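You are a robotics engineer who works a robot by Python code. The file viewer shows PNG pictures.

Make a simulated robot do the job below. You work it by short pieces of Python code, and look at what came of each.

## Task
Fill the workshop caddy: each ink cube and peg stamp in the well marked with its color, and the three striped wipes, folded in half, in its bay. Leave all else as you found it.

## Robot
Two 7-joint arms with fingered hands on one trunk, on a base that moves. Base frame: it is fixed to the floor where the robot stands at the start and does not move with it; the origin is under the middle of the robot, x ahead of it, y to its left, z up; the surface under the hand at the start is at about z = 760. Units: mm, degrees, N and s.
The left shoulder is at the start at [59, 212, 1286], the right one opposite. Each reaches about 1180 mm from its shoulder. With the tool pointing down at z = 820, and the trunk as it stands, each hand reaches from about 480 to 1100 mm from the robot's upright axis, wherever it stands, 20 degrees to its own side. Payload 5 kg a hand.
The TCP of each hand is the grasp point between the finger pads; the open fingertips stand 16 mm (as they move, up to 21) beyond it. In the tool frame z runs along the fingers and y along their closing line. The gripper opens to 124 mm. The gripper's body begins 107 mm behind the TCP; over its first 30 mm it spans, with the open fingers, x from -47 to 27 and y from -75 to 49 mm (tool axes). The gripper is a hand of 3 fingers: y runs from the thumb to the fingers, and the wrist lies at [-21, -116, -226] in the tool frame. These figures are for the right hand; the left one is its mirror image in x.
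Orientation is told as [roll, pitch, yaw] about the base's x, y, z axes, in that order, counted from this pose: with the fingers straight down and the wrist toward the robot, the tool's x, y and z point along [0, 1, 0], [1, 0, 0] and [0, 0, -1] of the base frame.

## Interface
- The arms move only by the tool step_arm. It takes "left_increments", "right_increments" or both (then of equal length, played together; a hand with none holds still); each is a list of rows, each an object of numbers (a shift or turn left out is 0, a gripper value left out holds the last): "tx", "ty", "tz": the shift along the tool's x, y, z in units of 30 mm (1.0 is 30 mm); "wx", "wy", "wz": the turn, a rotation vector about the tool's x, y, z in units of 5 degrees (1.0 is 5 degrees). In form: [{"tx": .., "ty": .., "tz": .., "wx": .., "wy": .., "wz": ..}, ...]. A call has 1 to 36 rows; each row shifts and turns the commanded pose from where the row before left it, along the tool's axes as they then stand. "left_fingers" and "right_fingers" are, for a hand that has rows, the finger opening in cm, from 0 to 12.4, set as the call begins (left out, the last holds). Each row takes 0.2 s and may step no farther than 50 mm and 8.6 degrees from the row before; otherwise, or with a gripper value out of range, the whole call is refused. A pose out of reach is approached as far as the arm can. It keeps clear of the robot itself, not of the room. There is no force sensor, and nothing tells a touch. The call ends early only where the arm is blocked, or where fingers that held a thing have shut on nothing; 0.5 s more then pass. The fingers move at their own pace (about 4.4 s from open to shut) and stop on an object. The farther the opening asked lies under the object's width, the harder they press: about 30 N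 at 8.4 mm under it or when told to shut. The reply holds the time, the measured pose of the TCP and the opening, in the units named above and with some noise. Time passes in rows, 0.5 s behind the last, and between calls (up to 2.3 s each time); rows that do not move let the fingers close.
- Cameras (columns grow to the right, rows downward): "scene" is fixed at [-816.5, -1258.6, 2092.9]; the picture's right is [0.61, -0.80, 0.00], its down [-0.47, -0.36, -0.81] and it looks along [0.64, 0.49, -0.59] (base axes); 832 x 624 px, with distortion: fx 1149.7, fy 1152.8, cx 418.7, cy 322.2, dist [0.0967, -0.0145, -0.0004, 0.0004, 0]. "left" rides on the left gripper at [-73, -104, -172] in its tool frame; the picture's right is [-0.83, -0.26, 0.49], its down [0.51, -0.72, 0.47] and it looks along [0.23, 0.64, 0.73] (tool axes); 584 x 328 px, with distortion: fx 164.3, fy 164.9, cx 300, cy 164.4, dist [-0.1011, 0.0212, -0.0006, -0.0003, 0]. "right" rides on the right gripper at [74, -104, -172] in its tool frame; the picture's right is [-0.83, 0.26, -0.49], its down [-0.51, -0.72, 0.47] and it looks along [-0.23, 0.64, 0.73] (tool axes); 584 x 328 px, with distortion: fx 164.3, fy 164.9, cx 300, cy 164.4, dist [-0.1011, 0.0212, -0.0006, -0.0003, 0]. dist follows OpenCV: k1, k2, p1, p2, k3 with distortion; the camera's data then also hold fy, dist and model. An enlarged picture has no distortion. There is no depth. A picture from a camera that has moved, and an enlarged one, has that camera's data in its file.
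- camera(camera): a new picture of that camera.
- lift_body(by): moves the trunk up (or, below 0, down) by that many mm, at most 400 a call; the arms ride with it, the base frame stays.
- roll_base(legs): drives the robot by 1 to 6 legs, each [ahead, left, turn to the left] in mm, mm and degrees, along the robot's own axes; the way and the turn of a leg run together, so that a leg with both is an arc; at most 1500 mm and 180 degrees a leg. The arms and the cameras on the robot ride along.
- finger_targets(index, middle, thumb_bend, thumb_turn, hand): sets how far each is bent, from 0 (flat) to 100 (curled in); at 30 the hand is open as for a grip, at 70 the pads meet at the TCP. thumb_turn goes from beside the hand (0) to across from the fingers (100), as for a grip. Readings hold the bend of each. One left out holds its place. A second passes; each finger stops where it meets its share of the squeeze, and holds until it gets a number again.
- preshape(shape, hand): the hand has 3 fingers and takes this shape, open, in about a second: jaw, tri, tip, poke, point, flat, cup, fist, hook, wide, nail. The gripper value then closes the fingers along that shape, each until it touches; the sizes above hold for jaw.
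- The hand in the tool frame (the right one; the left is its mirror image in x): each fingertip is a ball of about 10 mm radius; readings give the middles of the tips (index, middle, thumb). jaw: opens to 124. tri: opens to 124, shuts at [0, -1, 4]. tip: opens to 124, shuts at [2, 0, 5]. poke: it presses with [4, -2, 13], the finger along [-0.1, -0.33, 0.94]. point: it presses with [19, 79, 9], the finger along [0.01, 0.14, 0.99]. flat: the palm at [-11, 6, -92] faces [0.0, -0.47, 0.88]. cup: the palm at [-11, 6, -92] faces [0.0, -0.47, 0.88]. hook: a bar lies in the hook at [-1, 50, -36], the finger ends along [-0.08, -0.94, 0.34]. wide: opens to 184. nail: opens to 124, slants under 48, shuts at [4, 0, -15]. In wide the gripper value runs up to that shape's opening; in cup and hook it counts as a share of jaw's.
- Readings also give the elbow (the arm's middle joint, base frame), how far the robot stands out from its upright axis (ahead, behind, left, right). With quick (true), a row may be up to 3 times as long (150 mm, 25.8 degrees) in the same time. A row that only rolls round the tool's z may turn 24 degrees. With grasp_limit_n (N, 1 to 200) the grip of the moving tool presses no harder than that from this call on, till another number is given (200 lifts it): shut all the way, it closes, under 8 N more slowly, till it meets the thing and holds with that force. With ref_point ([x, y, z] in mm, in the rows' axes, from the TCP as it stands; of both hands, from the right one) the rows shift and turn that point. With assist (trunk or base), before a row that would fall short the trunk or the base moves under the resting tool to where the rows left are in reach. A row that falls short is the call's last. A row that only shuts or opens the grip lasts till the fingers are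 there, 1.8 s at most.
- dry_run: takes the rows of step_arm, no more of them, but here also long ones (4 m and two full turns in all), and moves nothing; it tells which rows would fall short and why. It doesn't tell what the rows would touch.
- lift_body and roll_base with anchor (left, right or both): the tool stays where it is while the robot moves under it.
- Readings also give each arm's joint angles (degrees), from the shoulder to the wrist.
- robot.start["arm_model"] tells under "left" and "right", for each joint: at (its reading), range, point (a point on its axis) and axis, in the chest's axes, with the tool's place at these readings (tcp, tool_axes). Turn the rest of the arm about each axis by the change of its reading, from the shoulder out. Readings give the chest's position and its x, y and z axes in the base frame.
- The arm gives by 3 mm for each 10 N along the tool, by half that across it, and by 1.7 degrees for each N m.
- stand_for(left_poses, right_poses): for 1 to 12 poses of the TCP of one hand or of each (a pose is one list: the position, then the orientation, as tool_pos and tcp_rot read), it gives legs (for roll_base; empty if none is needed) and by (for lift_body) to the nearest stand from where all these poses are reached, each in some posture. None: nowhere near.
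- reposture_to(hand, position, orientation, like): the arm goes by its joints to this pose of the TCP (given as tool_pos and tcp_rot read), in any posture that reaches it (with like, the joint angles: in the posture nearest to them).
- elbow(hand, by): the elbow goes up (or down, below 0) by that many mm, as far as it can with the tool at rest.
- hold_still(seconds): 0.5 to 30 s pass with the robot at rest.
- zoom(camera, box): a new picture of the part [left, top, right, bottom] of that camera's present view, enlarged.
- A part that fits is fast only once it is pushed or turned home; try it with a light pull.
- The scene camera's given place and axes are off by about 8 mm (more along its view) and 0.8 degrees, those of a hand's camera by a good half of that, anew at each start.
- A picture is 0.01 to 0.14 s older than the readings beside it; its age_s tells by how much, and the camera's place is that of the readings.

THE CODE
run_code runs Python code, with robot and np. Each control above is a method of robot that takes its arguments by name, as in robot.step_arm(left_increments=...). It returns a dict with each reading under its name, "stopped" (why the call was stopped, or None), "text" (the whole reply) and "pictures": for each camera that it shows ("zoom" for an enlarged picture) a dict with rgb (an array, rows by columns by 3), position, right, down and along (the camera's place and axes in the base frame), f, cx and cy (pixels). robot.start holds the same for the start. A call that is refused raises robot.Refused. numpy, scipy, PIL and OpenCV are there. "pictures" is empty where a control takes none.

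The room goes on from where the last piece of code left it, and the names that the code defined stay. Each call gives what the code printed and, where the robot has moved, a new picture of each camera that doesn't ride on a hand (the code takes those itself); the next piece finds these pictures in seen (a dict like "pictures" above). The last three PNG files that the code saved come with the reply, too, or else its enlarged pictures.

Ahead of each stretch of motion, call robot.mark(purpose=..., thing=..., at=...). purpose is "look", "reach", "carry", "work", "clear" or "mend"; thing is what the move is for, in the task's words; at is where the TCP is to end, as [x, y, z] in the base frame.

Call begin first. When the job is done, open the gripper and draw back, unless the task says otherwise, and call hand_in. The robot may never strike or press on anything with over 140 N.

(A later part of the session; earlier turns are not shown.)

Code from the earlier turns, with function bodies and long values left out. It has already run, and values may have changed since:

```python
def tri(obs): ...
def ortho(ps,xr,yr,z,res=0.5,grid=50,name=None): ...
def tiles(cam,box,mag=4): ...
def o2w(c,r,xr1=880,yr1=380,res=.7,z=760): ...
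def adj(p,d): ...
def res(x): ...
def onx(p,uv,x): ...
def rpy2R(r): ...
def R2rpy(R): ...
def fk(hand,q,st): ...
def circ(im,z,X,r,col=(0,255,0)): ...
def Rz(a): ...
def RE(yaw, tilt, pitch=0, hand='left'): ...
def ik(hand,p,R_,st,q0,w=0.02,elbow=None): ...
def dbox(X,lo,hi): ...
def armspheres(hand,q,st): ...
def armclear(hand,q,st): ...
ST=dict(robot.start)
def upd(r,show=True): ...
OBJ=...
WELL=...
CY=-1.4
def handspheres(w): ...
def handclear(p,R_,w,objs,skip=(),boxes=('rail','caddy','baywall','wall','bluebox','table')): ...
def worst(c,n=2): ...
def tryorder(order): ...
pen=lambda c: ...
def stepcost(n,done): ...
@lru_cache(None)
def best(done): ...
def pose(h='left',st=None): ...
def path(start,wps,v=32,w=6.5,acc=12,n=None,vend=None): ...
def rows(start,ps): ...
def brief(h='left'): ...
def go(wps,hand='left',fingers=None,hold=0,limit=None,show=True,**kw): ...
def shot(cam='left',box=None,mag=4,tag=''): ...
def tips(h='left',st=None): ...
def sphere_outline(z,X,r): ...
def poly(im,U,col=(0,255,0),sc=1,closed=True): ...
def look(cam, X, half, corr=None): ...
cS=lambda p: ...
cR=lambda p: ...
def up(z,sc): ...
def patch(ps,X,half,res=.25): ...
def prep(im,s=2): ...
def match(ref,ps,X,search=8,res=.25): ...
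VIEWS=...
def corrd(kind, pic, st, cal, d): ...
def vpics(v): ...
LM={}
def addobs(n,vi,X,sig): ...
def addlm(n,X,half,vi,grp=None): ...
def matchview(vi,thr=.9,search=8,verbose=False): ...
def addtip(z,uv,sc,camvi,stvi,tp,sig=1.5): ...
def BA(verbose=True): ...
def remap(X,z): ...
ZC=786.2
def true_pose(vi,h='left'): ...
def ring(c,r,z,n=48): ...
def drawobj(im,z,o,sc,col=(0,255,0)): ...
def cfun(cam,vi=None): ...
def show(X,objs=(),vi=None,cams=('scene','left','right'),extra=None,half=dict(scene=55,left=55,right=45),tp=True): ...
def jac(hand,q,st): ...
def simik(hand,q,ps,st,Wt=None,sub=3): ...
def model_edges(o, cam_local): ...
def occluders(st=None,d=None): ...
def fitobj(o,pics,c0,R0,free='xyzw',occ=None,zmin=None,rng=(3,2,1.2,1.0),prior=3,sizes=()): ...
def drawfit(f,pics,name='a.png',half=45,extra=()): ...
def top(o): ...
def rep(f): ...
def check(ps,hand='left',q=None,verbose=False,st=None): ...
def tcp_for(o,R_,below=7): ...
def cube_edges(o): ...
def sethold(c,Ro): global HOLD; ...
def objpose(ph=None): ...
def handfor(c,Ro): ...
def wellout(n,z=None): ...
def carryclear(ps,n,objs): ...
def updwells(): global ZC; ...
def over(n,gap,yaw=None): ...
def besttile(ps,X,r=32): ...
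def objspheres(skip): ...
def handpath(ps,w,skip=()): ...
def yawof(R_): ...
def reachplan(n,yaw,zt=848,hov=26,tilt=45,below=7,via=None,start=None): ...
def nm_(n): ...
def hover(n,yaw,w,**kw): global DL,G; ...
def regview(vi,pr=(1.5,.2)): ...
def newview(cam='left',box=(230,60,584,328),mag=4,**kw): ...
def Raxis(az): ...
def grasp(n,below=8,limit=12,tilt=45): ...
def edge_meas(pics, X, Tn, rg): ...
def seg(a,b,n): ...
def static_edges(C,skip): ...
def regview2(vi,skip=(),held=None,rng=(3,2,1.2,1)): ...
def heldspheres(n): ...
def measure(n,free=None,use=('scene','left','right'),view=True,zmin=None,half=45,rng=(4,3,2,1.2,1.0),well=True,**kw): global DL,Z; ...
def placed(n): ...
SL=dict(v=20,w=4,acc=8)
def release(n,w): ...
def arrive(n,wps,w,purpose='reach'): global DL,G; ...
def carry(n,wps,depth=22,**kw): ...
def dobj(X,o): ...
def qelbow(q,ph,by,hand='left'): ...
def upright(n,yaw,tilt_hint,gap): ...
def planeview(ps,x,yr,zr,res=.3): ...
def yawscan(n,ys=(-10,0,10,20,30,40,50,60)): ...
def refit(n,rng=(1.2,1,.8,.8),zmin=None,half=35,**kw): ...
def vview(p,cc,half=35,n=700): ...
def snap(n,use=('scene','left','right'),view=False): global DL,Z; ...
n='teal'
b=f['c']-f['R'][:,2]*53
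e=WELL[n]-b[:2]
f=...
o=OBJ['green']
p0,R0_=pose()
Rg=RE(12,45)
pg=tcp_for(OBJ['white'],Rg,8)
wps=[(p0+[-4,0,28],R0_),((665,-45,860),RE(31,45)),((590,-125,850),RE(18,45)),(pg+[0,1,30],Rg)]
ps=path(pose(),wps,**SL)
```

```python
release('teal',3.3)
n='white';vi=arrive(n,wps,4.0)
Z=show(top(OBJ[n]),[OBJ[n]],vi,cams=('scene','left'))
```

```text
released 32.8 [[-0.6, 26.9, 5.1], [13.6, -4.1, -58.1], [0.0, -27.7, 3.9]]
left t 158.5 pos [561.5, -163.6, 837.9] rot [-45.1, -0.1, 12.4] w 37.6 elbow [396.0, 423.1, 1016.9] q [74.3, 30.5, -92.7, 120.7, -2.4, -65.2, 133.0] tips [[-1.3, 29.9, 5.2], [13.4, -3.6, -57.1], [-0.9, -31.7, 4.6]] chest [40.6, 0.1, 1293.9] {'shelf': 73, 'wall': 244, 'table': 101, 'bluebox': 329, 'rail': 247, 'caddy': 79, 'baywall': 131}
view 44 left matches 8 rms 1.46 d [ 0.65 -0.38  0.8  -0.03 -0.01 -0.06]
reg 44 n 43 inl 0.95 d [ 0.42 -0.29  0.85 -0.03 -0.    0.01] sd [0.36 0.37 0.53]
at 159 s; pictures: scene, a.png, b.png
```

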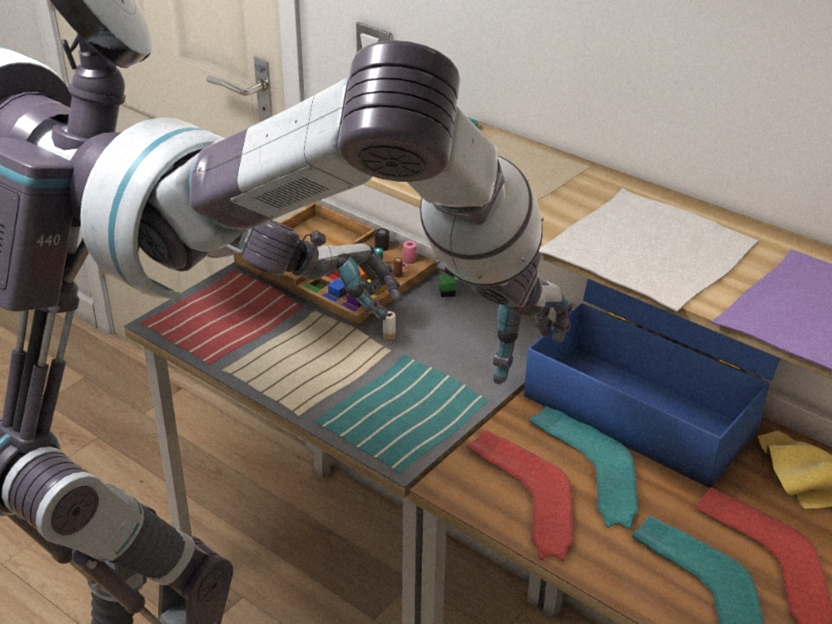

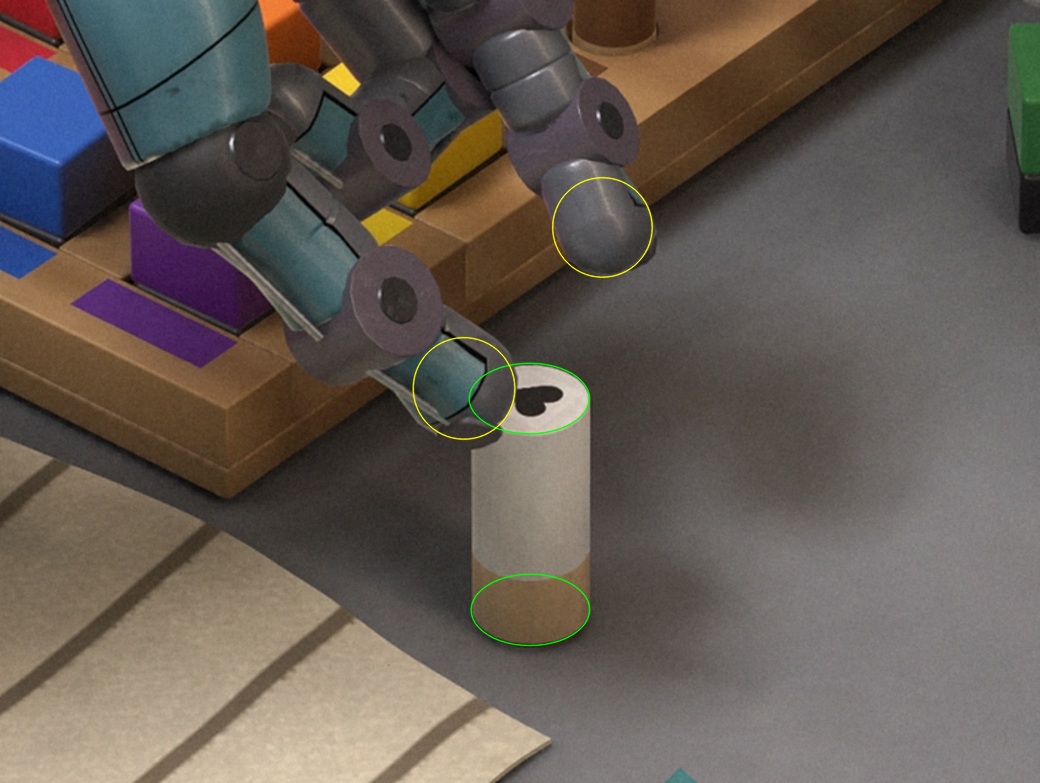

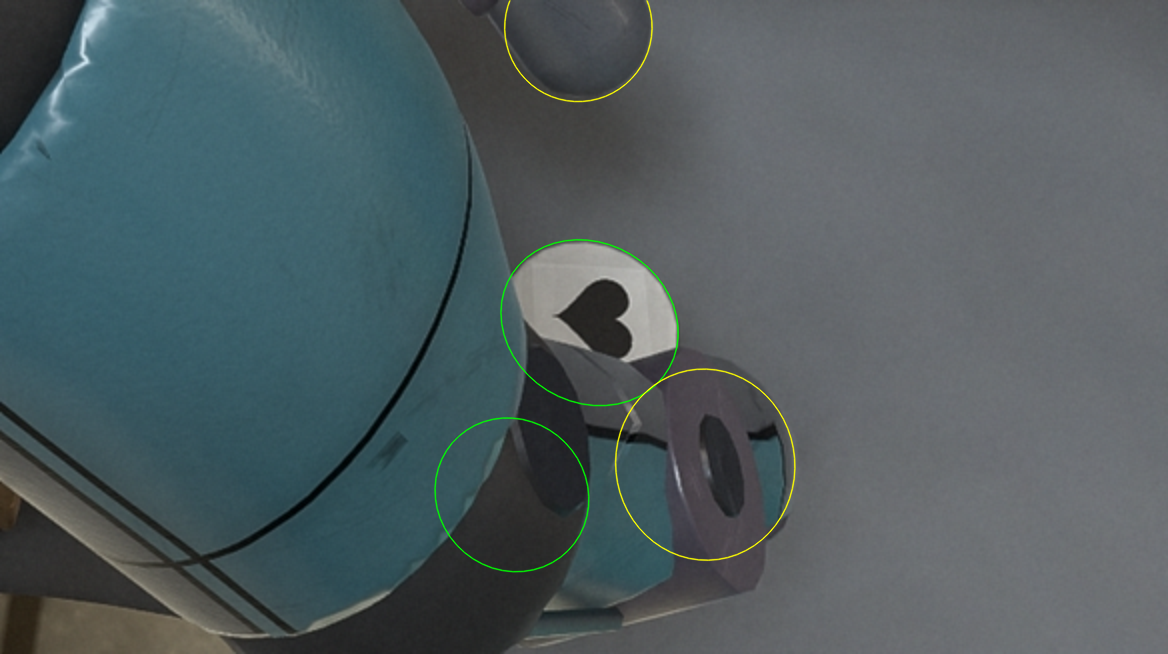

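```python
TP=np.array([-.8,-1.2,4.2])
grasp('white',below=8,limit=12);LM['whiteT']['live']=False
snap(n);f=refit(n,rng=(2,1.2,1,.8));sethold(f['c'],np.eye(3))
ph=over(n,5,10);ph=(ph[0]-[-.5,-1.3,0],ph[1]);p0,R0_=pose()
wps=[(p0+[0,1,34],R0_),((580,-110,870),ph[1]),((640,5,873),ph[1]),((690,36,866),ph[1]),(ph[0]+[-2,0,12],ph[1]),ph]
carry(n,wps,20)
snap(n,view=True);f=refit(n,rng=(2.5,1.5,1.2,1,.8))
```

```text
left t 159.9 pos [560.7, -163.7, 807.2] rot [-45.1, -0.1, 11.9] w 37.6 elbow [389.1, 422.1, 1008.9] q [73.1, 30.3, -94.3, 117.9, -5.1, -62.4, 134.4] tips [[-1.3, 29.9, 5.2], [13.4, -3.6, -57.1], [-0.9, -31.7, 4.6]] chest [40.8, -0.1, 1293.6] {'shelf': 98, 'wall': 243, 'table': 71, 'bluebox': 327, 'rail': 237, 'caddy': 49, 'baywall': 113}
left t 161.4 pos [560.8, -163.5, 807.5] rot [-45.1, -0.1, 11.9] w 18.4 elbow [390.1, 421.9, 1009.1] q [73.1, 30.3, -94.3, 118.0, -5.1, -62.4, 134.4] tips [[-2.6, 17.1, 5.1], [11.5, -4.6, -63.3], [0.9, -20.6, 3.4]] chest [40.7, 0.0, 1293.6] {'shelf': 98, 'wall': 244, 'table': 71, 'bluebox': 327, 'rail': 238, 'caddy': 50, 'baywall': 114}
c [ 560.49 -167.45  814.18] eul [ 0.43 -1.59 -0.01] n [60, 24, 60] inl 0.98 sd [0.12 0.09 0.12 0.19 0.22]
moved [-0.64  0.16  0.34] axis [-1.59 -0.43 57.28] bottom [ 561.96 -167.05  761.21] to well [149.58 202.21] gap -24.1 in hand [-6.56 -1.46 -1.69]
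20 ({'shelf': 25, 'wall': 89, 'table': 77, 'caddy': 55, 'baywall': 76, 'jl': 20}, array([ 84.4,  49.7, -93.3, 109. ,  11.9, -32.4, 124.4]), array([ 355.,  553., 1124.])) [('o-cad', 4), ('red', 19), ('purple', 21), ('h-black', 21), ('blue', 22)]
left t 165.8 pos [713.1, 40.4, 835.9] rot [-45.1, 0.0, 10.1] w 16.8 elbow [355.0, 553.1, 1123.0] q [84.2, 49.6, -93.1, 108.9, 12.0, -32.6, 124.3] tips [[-2.6, 17.1, 5.1], [12.9, -3.2, -70.7], [-0.1, -20.3, 2.6]] chest [40.8, 0.0, 1293.6] {'shelf': 117, 'wall': 89, 'table': 100, 'bluebox': 531, 'rail': 110, 'caddy': 90, 'baywall': 75}
view 45 left matches 7 rms 0.44 d [-0.38 -1.63  0.81 -0.02  0.02 -0.07]
reg 45 n 92 inl 0.87 d [-0.48 -1.63  0.99 -0.02 -0.02 -0.06] sd [0.24 0.29 0.58]
view 46 right matches 22 rms 0.35 d [-1.25  0.54 -0.86 -0.02 -0.08  0.01]
c [711.82  34.69 842.78] eul [ 0.13 -0.42 -1.8 ] n [57, 23, 60] inl 0.99 sd [0.12 0.09 0.1  0.25 0.26]
moved [-0.86 -1.77  0.19] axis [-0.42 -0.12 57.3 ] bottom [712.2   34.8  789.78] to well [-0.67  0.35] gap 4.5 in hand [-6.9  -1.51 -1.41]
at 166 s; pictures: scene, a.png
```

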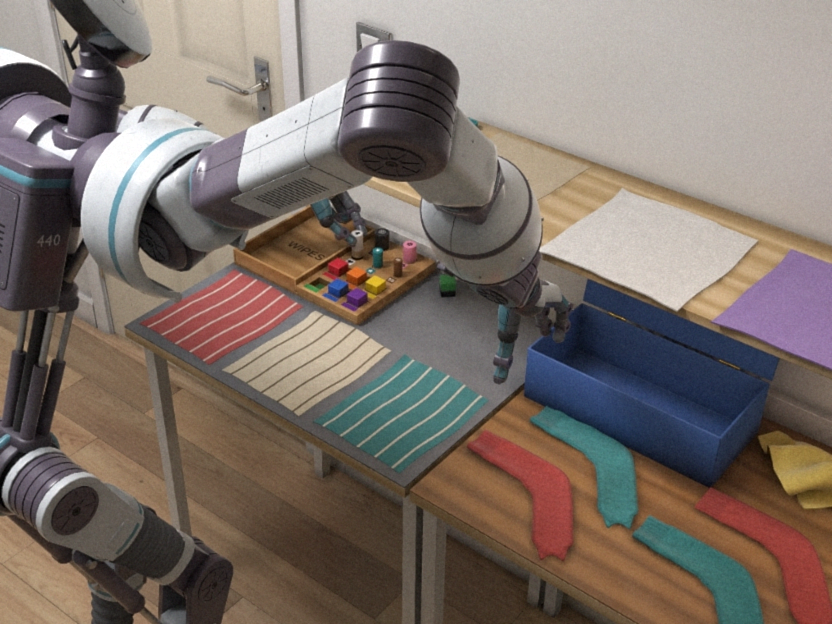

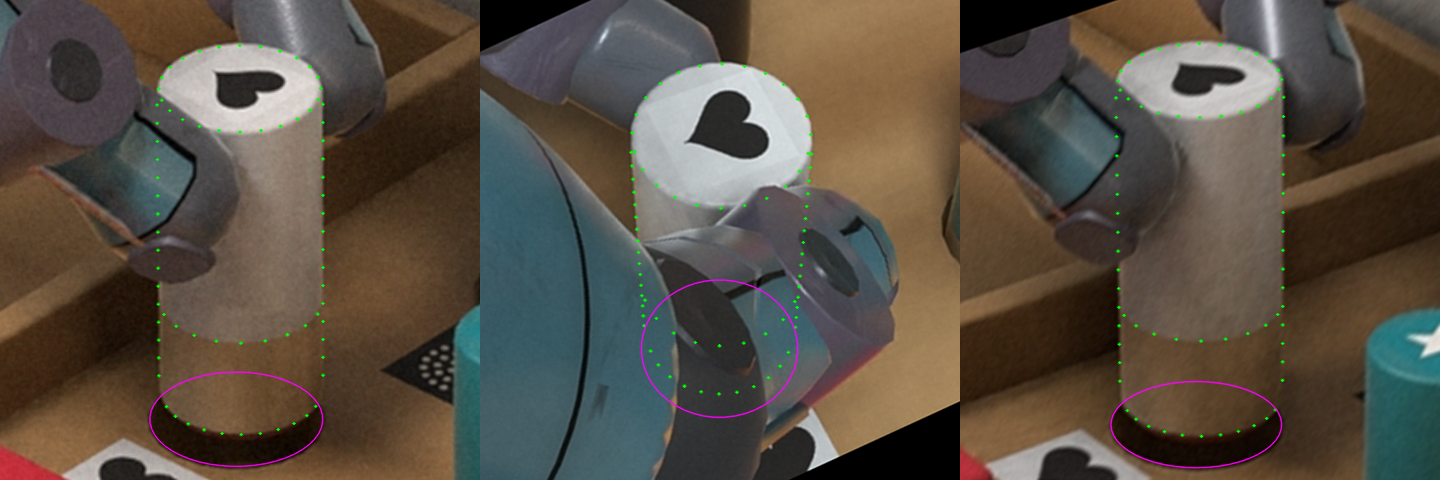

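```python
p,R_=pose();e=np.array([-.7,.35]);go([(p+[*e,-2.5],R_),(p+[*e,-17],R_)],v=4,acc=3);snap(n);f=refit(n,zmin=ZC+1)
OBJ['white']=placed('white');p0,R0_=pose();o=OBJ['green'];TG=36;Rg=RE(44,TG);pg=tcp_for(o,Rg,6)
wps=[(p0+[-3,0,28],R0_),((660,10,862),RE(14,45)),((640,-110,848),RE(28,44)),((700,-172,826),RE(42,38)),(pg+[-4,-1,24],Rg)]
R2=RE(1,TG);p2=tcp_for(placed('green'),R2,6)
back=[(pg+[-6,-2,22],Rg),((680,-178,816),RE(38,TG)),((570,-150,826),RE(22,TG)),((535,-60,842),RE(9,TG)),((565,25,845),RE(2,TG)),(p2+[0,0,24],R2),(p2,R2)]
ps=path(pose(),wps,**SL);psb=path((pg,Rg),back,**SL)
def bodyclear(ps,q=None):
    Q=simik('left',ST['left_joint angles'] if q is None else q,ps,ST);m={}
    for q in Q:
        S=armspheres('left',q,ST)
        for k,o in OBJ.items(): m[k]=min(m.get(k,1e9),(dobj(S[:,:3],o)-S[:,3]).min())
    return worst(m,2)
for by in(0,-50,-90):
    q0_=qelbow(ST['left_joint angles'],pose(),by) if by else None;m,q,el=check(ps+[(pg,Rg)],q=q0_);print(by,m,el,bodyclear(ps+[(pg,Rg)],q0_));print('   ',check(psb,q=q),bodyclear(psb,q))
print(handpath(ps[3:]+[(pg,Rg)],44,['green']),handpath(psb,26,['green']))
```

```text
left t 167.4 pos [712.5, 40.6, 819.1] rot [-45.1, 0.0, 10.1] w 16.8 elbow [352.0, 550.0, 1111.0] q [82.2, 49.1, -92.3, 107.5, 10.2, -31.7, 124.6] tips [[-2.6, 17.1, 5.1], [12.9, -3.2, -70.7], [-0.1, -20.3, 2.6]] chest [40.8, 0.0, 1293.6] {'shelf': 127, 'wall': 89, 'table': 83, 'bluebox': 528, 'rail': 100, 'caddy': 76, 'baywall': 61}
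c [711.3   34.99 826.09] eul [ 0.53 -1.08 -1.8 ] n [39, 24, 42] inl 0.99 sd [0.13 0.09 0.1  0.35 0.39]
moved [-0.78 -1.67  0.31] axis [-1.1  -0.49 57.29] bottom [712.32  35.44 773.1 ] to well [-0.78 -0.29] gap -12.2 in hand [-6.92 -1.41 -1.55]
0 {'shelf': 18, 'wall': 84, 'table': 68, 'rail': 88, 'caddy': 46, 'baywall': 65, 'jl': 24} [ 441.  286. 1005.] [('brown', 22), ('yellow', 40)]
    ({'shelf': 20, 'wall': 85, 'table': 73, 'caddy': 51, 'baywall': 50, 'jl': 14}, array([ 82.5,  53.3, -98.3, 120.3,  10. , -39. , 115.5]), array([ 328.,  574., 1123.])) [('brown', 26), ('yellow', 44)]
-50 {'shelf': 29, 'wall': 84, 'table': 68, 'rail': 88, 'caddy': 46, 'baywall': 65, 'jl': 24} [395. 272. 948.] [('brown', 22), ('yellow', 40)]
    ({'shelf': 33, 'wall': 85, 'table': 73, 'caddy': 51, 'baywall': 50, 'jl': 14}, array([ 68.9,  53.3, -82. , 120.3,  15.9, -40.9, 102.3]), array([ 289.,  574., 1071.])) [('brown', 26), ('yellow', 44)]
-90 {'shelf': 29, 'wall': 84, 'table': 52, 'rail': 88, 'caddy': 46, 'baywall': 65, 'jl': 24} [356. 251. 911.] [('brown', 22), ('yellow', 40)]
    ({'shelf': 41, 'wall': 85, 'table': 52, 'caddy': 51, 'baywall': 50, 'jl': 14}, array([ 58.6,  51.7, -69.5, 120.3,  19.8, -43.1,  92.3]), array([ 258.,  566., 1031.])) [('brown', 26), ('yellow', 44)]
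[('table', 16), ('rail', 17), ('brown', 19), ('pink', 21)] [('red', 0), ('caddy', 2), ('baywall', 5), ('table', 21)]
at 167 s; pictures: scene, a.png
```

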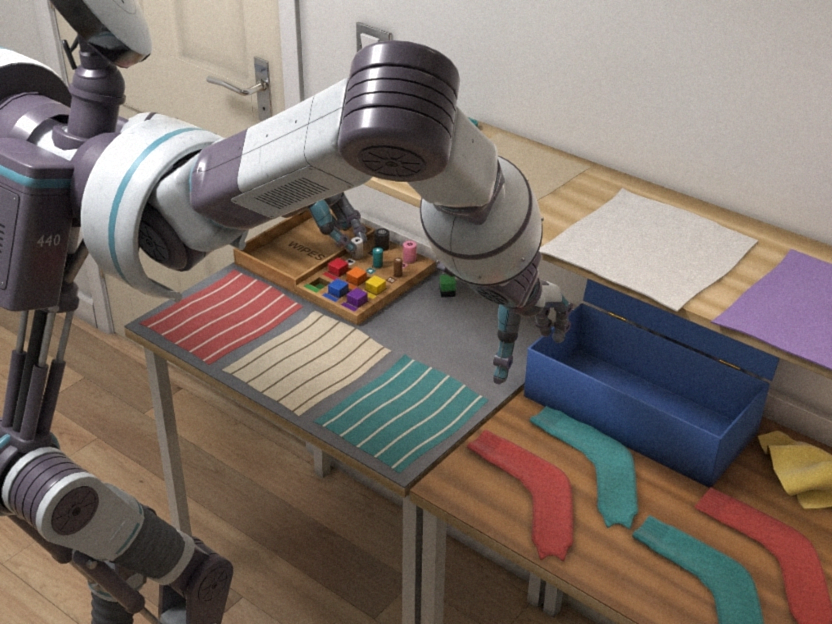

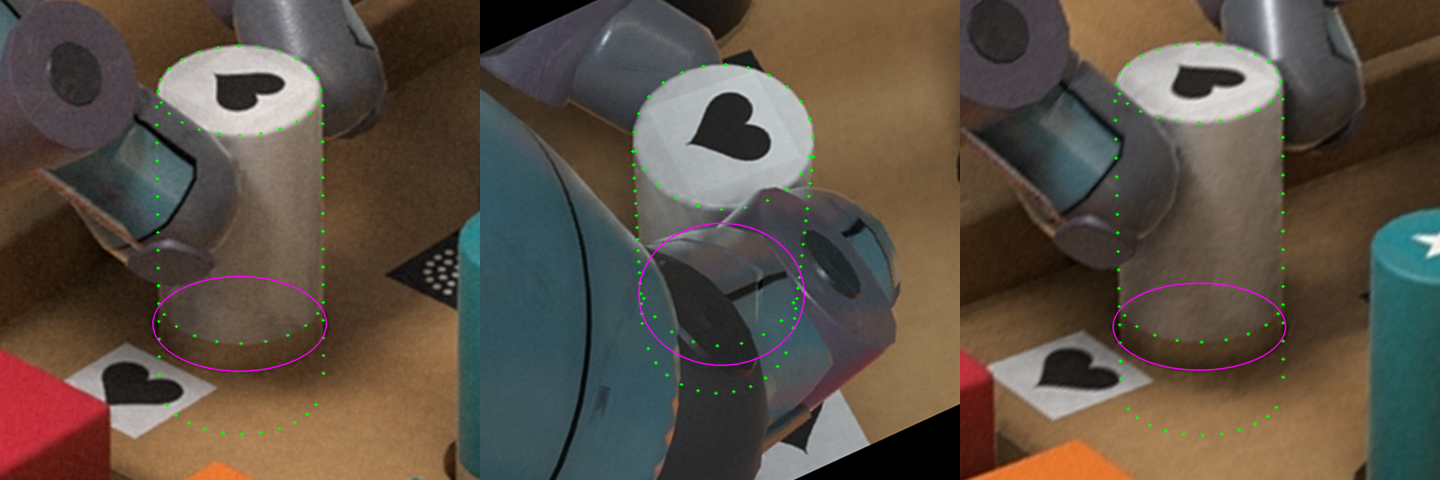

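```python
release('white',3.5)
n='green';vi=arrive(n,wps,4.4)
Z=show(top(OBJ[n]),[OBJ[n]],vi,cams=('right','left'))
```

```text
released 33.2 [[-1.3, 27.6, 6.3], [13.0, -3.9, -58.8], [0.6, -29.8, 4.1]]
left t 173.7 pos [745.0, -165.6, 814.7] rot [-35.7, 0.1, 43.5] w 44.0 elbow [446.8, 290.0, 1014.0] q [77.3, 13.7, -84.5, 94.3, 6.0, -85.5, 137.6] tips [[-1.5, 31.4, 5.6], [12.9, -4.1, -57.3], [0.0, -33.2, 4.1]] chest [40.9, 0.2, 1293.3] {'shelf': 18, 'wall': 89, 'table': 92, 'bluebox': 246, 'rail': 106, 'caddy': 70, 'baywall': 112}
view 47 left matches 0 rms 0.0 d [0. 0. 0. 0. 0. 0.]
code32:58: RuntimeWarning: Mean of empty slice.
  print('reg',vi,'n',len(S),'inl',round(float((abs(A@x-S)<.45).mean()),2),'d',v['d'],'sd',np.sqrt(np.diag(np.linalg.inv(H)))[:3])
numpy/_core/_methods.py:144: RuntimeWarning: invalid value encountered in scalar divide
  ret = ret.dtype.type(ret / rcount)
reg 47 n 0 inl nan d [0. 0. 0. 0. 0. 0.] sd [1.5 1.5 1.5]
at 174 s; pictures: scene, a.png, b.png
```

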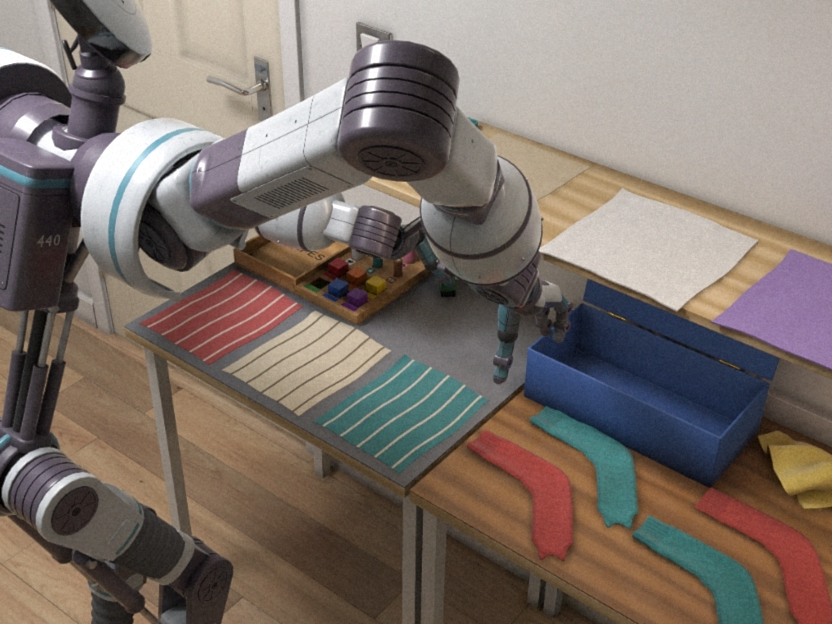

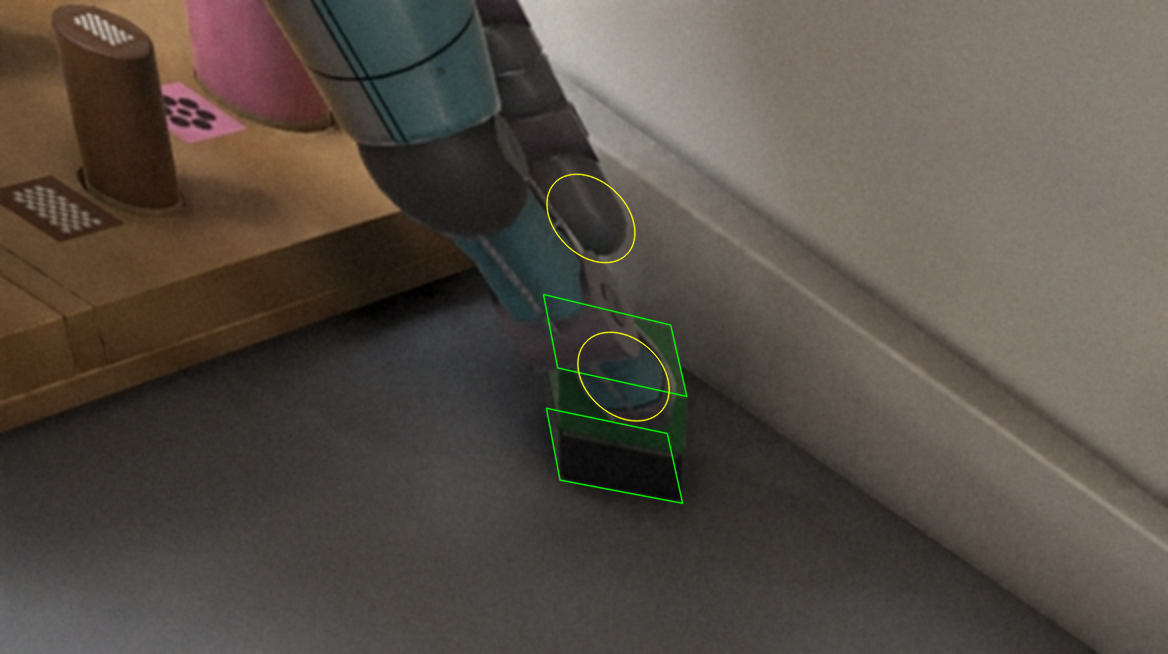

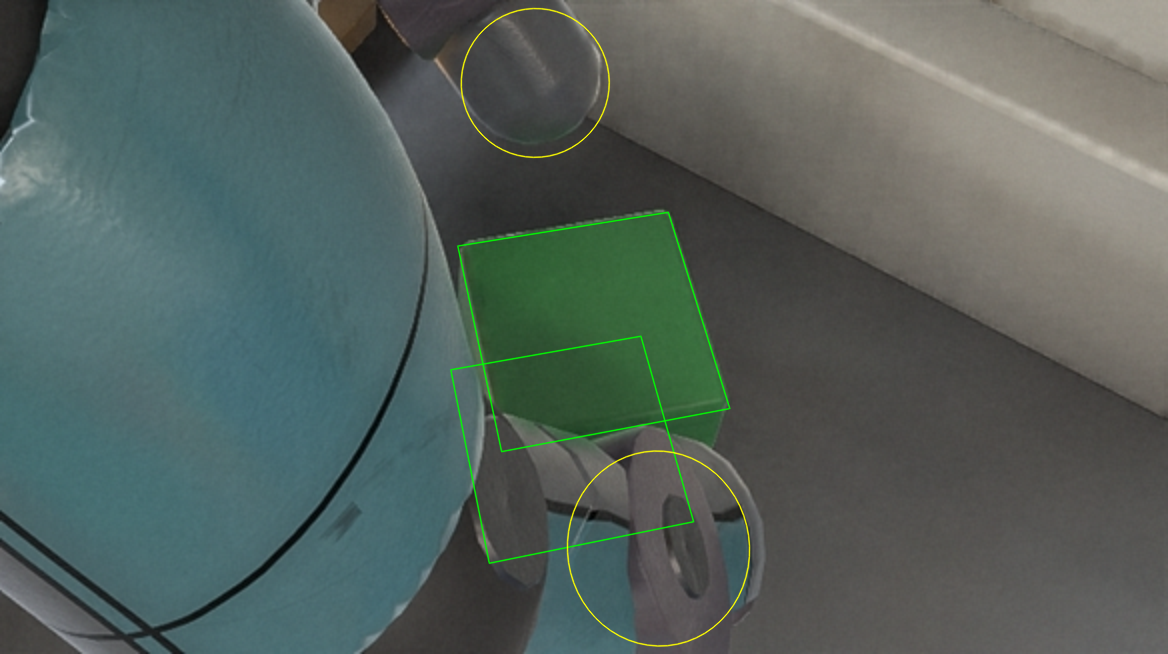

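```python
TP=np.array([-.8,-.3,4.2]);DL=np.array([-.4,-.2,-.2,0,0,0])
grasp('green',below=6,tilt=TG)
f=measure(n,view=False,well=False,free='xyw',use=('left','right'),rng=(2.5,1.5,1));sethold(f['c'],f['R'])
ph=handfor([*WELL[n],ZC+35+6],Rz(CY));ph=(ph[0]-[.5,-1.5,1.],ph[1]);p0,R0_=pose();y1=yawof(ph[1]);print(y1)
wps=[(p0+[-6,-2,20],R0_),((680,-178,814),RE(38,TG)),((575,-152,826),RE(22,TG)),((535,-60,843),RE(9,TG)),((562,28,846),RE(y1+1,TG)),(ph[0]+[-2,0,14],ph[1]),ph]
carry(n,wps,16)
f=measure(n)
```

```text
left t 175.0 pos [750.1, -165.3, 792.0] rot [-36.3, 0.1, 44.0] w 44.0 elbow [442.1, 286.9, 1006.9] q [76.3, 13.3, -85.4, 91.7, 4.5, -83.2, 139.1] tips [[-1.5, 31.4, 5.6], [12.9, -4.1, -57.3], [0.0, -33.2, 4.1]] chest [40.7, 0.0, 1293.8] {'shelf': 38, 'wall': 84, 'table': 69, 'bluebox': 238, 'rail': 89, 'caddy': 47, 'baywall': 94}
left t 176.7 pos [750.1, -165.1, 791.6] rot [-36.2, 0.1, 44.0] w 29.2 elbow [442.0, 287.0, 1005.9] q [76.2, 13.3, -85.4, 91.7, 4.5, -83.2, 139.1] tips [[-1.0, 23.8, 5.2], [13.0, -4.1, -63.9], [-0.2, -21.0, 3.5]] chest [40.7, 0.0, 1293.8] {'shelf': 38, 'wall': 85, 'table': 68, 'bluebox': 237, 'rail': 89, 'caddy': 46, 'baywall': 94}
c [ 755.17 -164.85  794.31] eul [ 0.    0.   40.99] n [52, 40] inl 0.89 sd [0.13 0.09 0.46]
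moved [3.6  2.85 0.  ] axis [-0.   0.  57.3] bottom [ 755.17 -164.85  759.31] to well [-164.3  197.8] gap -26.0 in hand [-4.53  4.24 -0.3 ]
1.6092452104011774
26 ({'shelf': 22, 'wall': 85, 'table': 73, 'caddy': 51, 'baywall': 70, 'jl': 14}, array([ 84.2,  54.4, -98.5, 123. ,  11.4, -40.7, 115.8]), array([ 326.,  580., 1134.])) [('o-cad', 4), ('blue', 10), ('purple', 11), ('h-red', 17), ('h-baywall', 19)]
left t 182.3 pos [586.0, 37.5, 822.3] rot [-36.3, 0.0, 2.0] w 28.8 elbow [326.0, 580.0, 1131.9] q [84.0, 54.5, -98.2, 123.3, 11.0, -41.3, 116.3] tips [[-1.0, 23.8, 5.2], [12.7, -2.6, -70.9], [-0.2, -21.0, 3.5]] chest [41.4, 0.1, 1292.7] {'shelf': 111, 'wall': 202, 'table': 99, 'bluebox': 519, 'rail': 208, 'caddy': 85, 'baywall': 70}
view 48 left matches 19 rms 0.4 d [ 0.2  -1.57  1.28 -0.03 -0.03 -0.04]
reg 48 n 63 inl 0.98 d [ 0.24 -1.65  1.27 -0.02 -0.04 -0.05] sd [0.29 0.25 0.51]
view 49 right matches 21 rms 0.36 d [-1.19  0.47 -0.81 -0.02 -0.08  0.01]
c [589.11  32.57 827.71] eul [-0.15  2.26 -0.5 ] n [71, 50, 76] inl 0.92 sd [0.1  0.08 0.08 0.27 0.28 0.39]
moved [-0.82 -1.73  2.68] axis [ 2.26  0.13 57.26] bottom [587.73  32.49 792.73] to well [3.13 0.46] gap 7.5 in hand [-5.18  2.76 -1.33]
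at 182 s; pictures: scene, a.png
```

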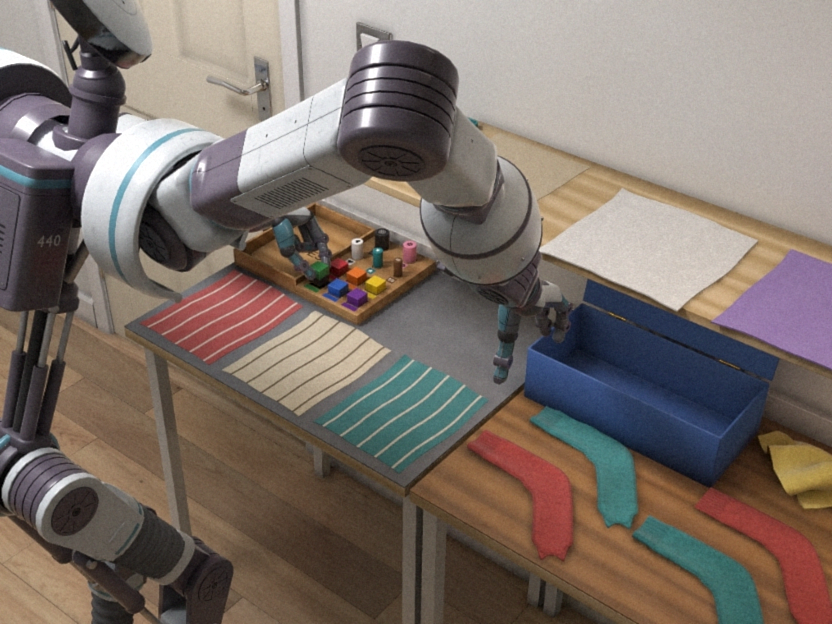

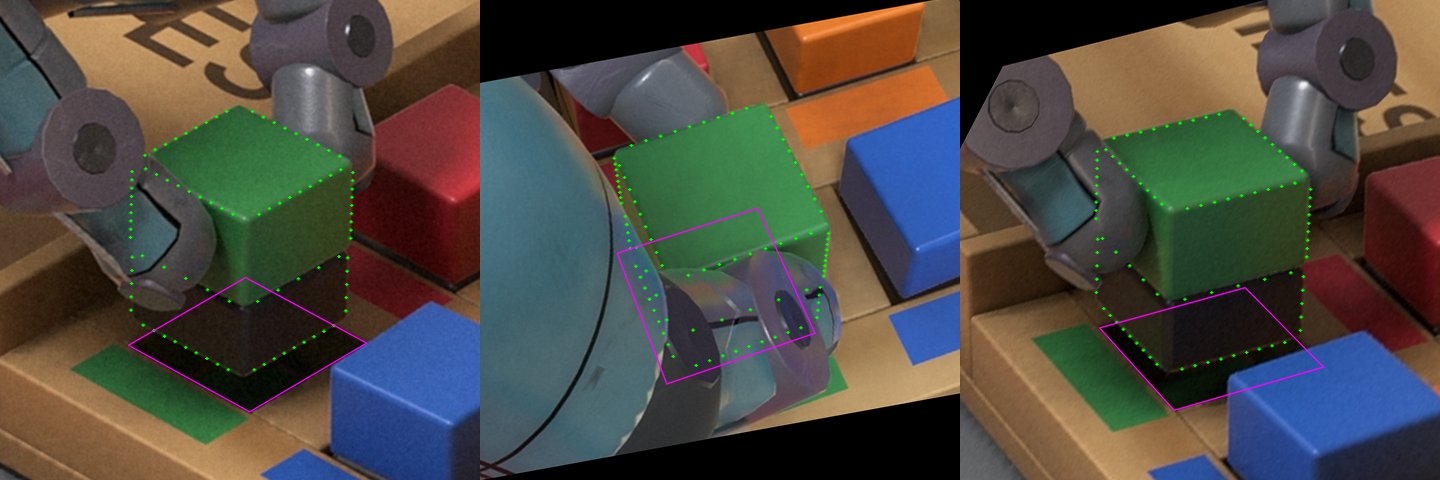

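```python
sethold(f['c'],f['R'])
go([over(n,2.5)],v=4,acc=3,hold=1)
f=measure(n,rng=(2,1.2,1))
b=f['c']-f['R'][:,2]*35;e=WELL[n]-b[:2]
if np.linalg.norm(e)<1.2 and abs(f['eul'][2]-CY)<1.2:
    p,R_=pose();go([(p+[*e*.8,-1.5],R_),(p+[*e*.8,-13],R_)],v=4,acc=3);f=measure(n,view=False,zmin=ZC+1,rng=(2,1.2,1))
```

```text
left t 183.3 pos [588.3, 37.5, 817.4] rot [-36.2, -2.3, 1.0] w 28.8 elbow [321.9, 580.0, 1125.0] q [82.4, 54.5, -97.5, 122.7, 7.4, -40.3, 116.4] tips [[-1.0, 23.8, 5.2], [12.7, -2.6, -70.9], [-0.2, -21.0, 3.5]] chest [41.2, 0.2, 1292.8] {'shelf': 119, 'wall': 202, 'table': 94, 'bluebox': 519, 'rail': 206, 'caddy': 80, 'baywall': 65}
view 50 left matches 20 rms 0.39 d [ 0.28 -1.5   1.11 -0.   -0.04 -0.03]
reg 50 n 65 inl 0.98 d [ 0.32 -1.56  1.09 -0.   -0.05 -0.03] sd [0.27 0.23 0.46]
view 51 right matches 21 rms 0.36 d [-1.23  0.52 -0.86 -0.02 -0.08  0.02]
c [591.22  32.65 822.91] eul [ 0.19  0.04 -1.21] n [72, 50, 71] inl 0.91 sd [0.1  0.08 0.08 0.26 0.28 0.38]
moved [ 0.11  0.15 -0.  ] axis [ 0.04 -0.19 57.3 ] bottom [591.2   32.77 787.91] to well [-0.34  0.18] gap 2.6 in hand [-5.24  2.72 -1.52]
left t 184.8 pos [588.2, 37.7, 804.4] rot [-36.2, -2.3, 1.1] w 28.8 elbow [322.2, 578.1, 1119.9] q [81.6, 54.0, -98.2, 121.5, 5.5, -39.5, 117.6] tips [[-1.0, 23.8, 5.2], [12.7, -2.6, -70.9], [-0.2, -21.0, 3.5]] chest [41.1, -0.1, 1293.3] {'shelf': 128, 'wall': 203, 'table': 80, 'bluebox': 516, 'rail': 202, 'caddy': 68, 'baywall': 53}
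c [590.88  32.67 810.12] eul [ 0.91 -0.46 -1.24] n [50, 49, 49] inl 0.97 sd [0.1  0.08 0.09 0.3  0.35 0.41]
moved [-0.13 -0.04  0.21] axis [-0.48 -0.9  57.29] bottom [591.18  33.22 775.12] to well [-0.32 -0.27] gap -10.2 in hand [-5.52  2.48 -1.58]
at 185 s; pictures: scene, a.png
```

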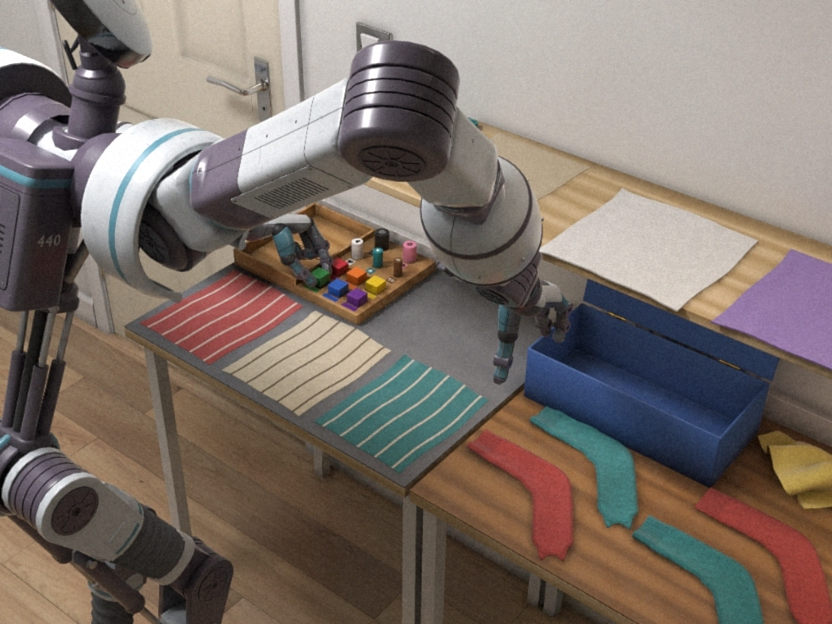

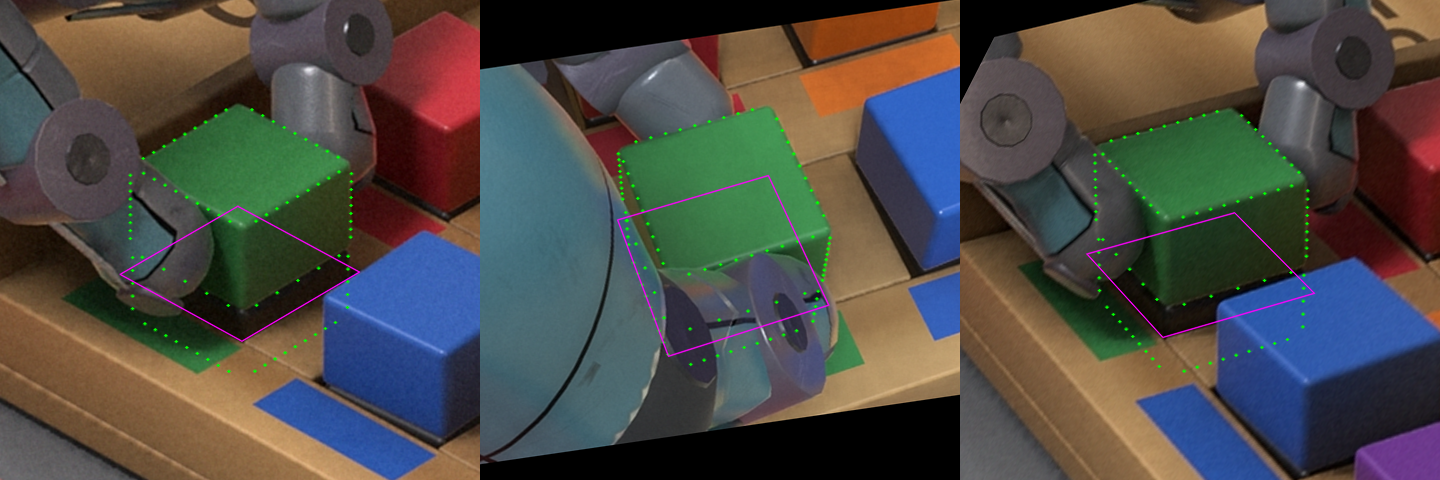

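```python
Sv=vpics(VIEWS[0])
im=ortho(Sv,(530,830),(40,270),799,.3,20,name='a.png')
im=ortho(vpics(VIEWS[1]),(530,830),(40,270),799,.3,20,name='b.png')
im=ortho(Sv,(250,570),(-450,270),761.3,.55,50,name='c.png')
S_=Sv[-1]
for uv in[(207,80),(240,92),(262,88),(298,60),(283,60),(372,35)]: print(uv,onx(S_,uv,790).round(),onx(S_,uv,838).round())
print(tri([(S_,(265,104)),(vpics(VIEWS[3])[-1],(85,19))]))
```

```text
(207, 80) [ 790.  520. 1010.] [838. 573. 977.]
(240, 92) [ 790.  420. 1011.] [838. 471. 979.]
(262, 88) [ 790.  353. 1040.] [ 838.  401. 1008.]
(298, 60) [ 790.  245. 1132.] [ 838.  290. 1103.]
(283, 60) [ 790.  287. 1120.] [ 838.  333. 1091.]
(372, 35) [ 790.   51. 1234.] [ 838.   91. 1209.]
(array([862.52, 423.02, 955.11]), [1.7, 1.7])
at 185 s; pictures: a.png, b.png, c.png
```

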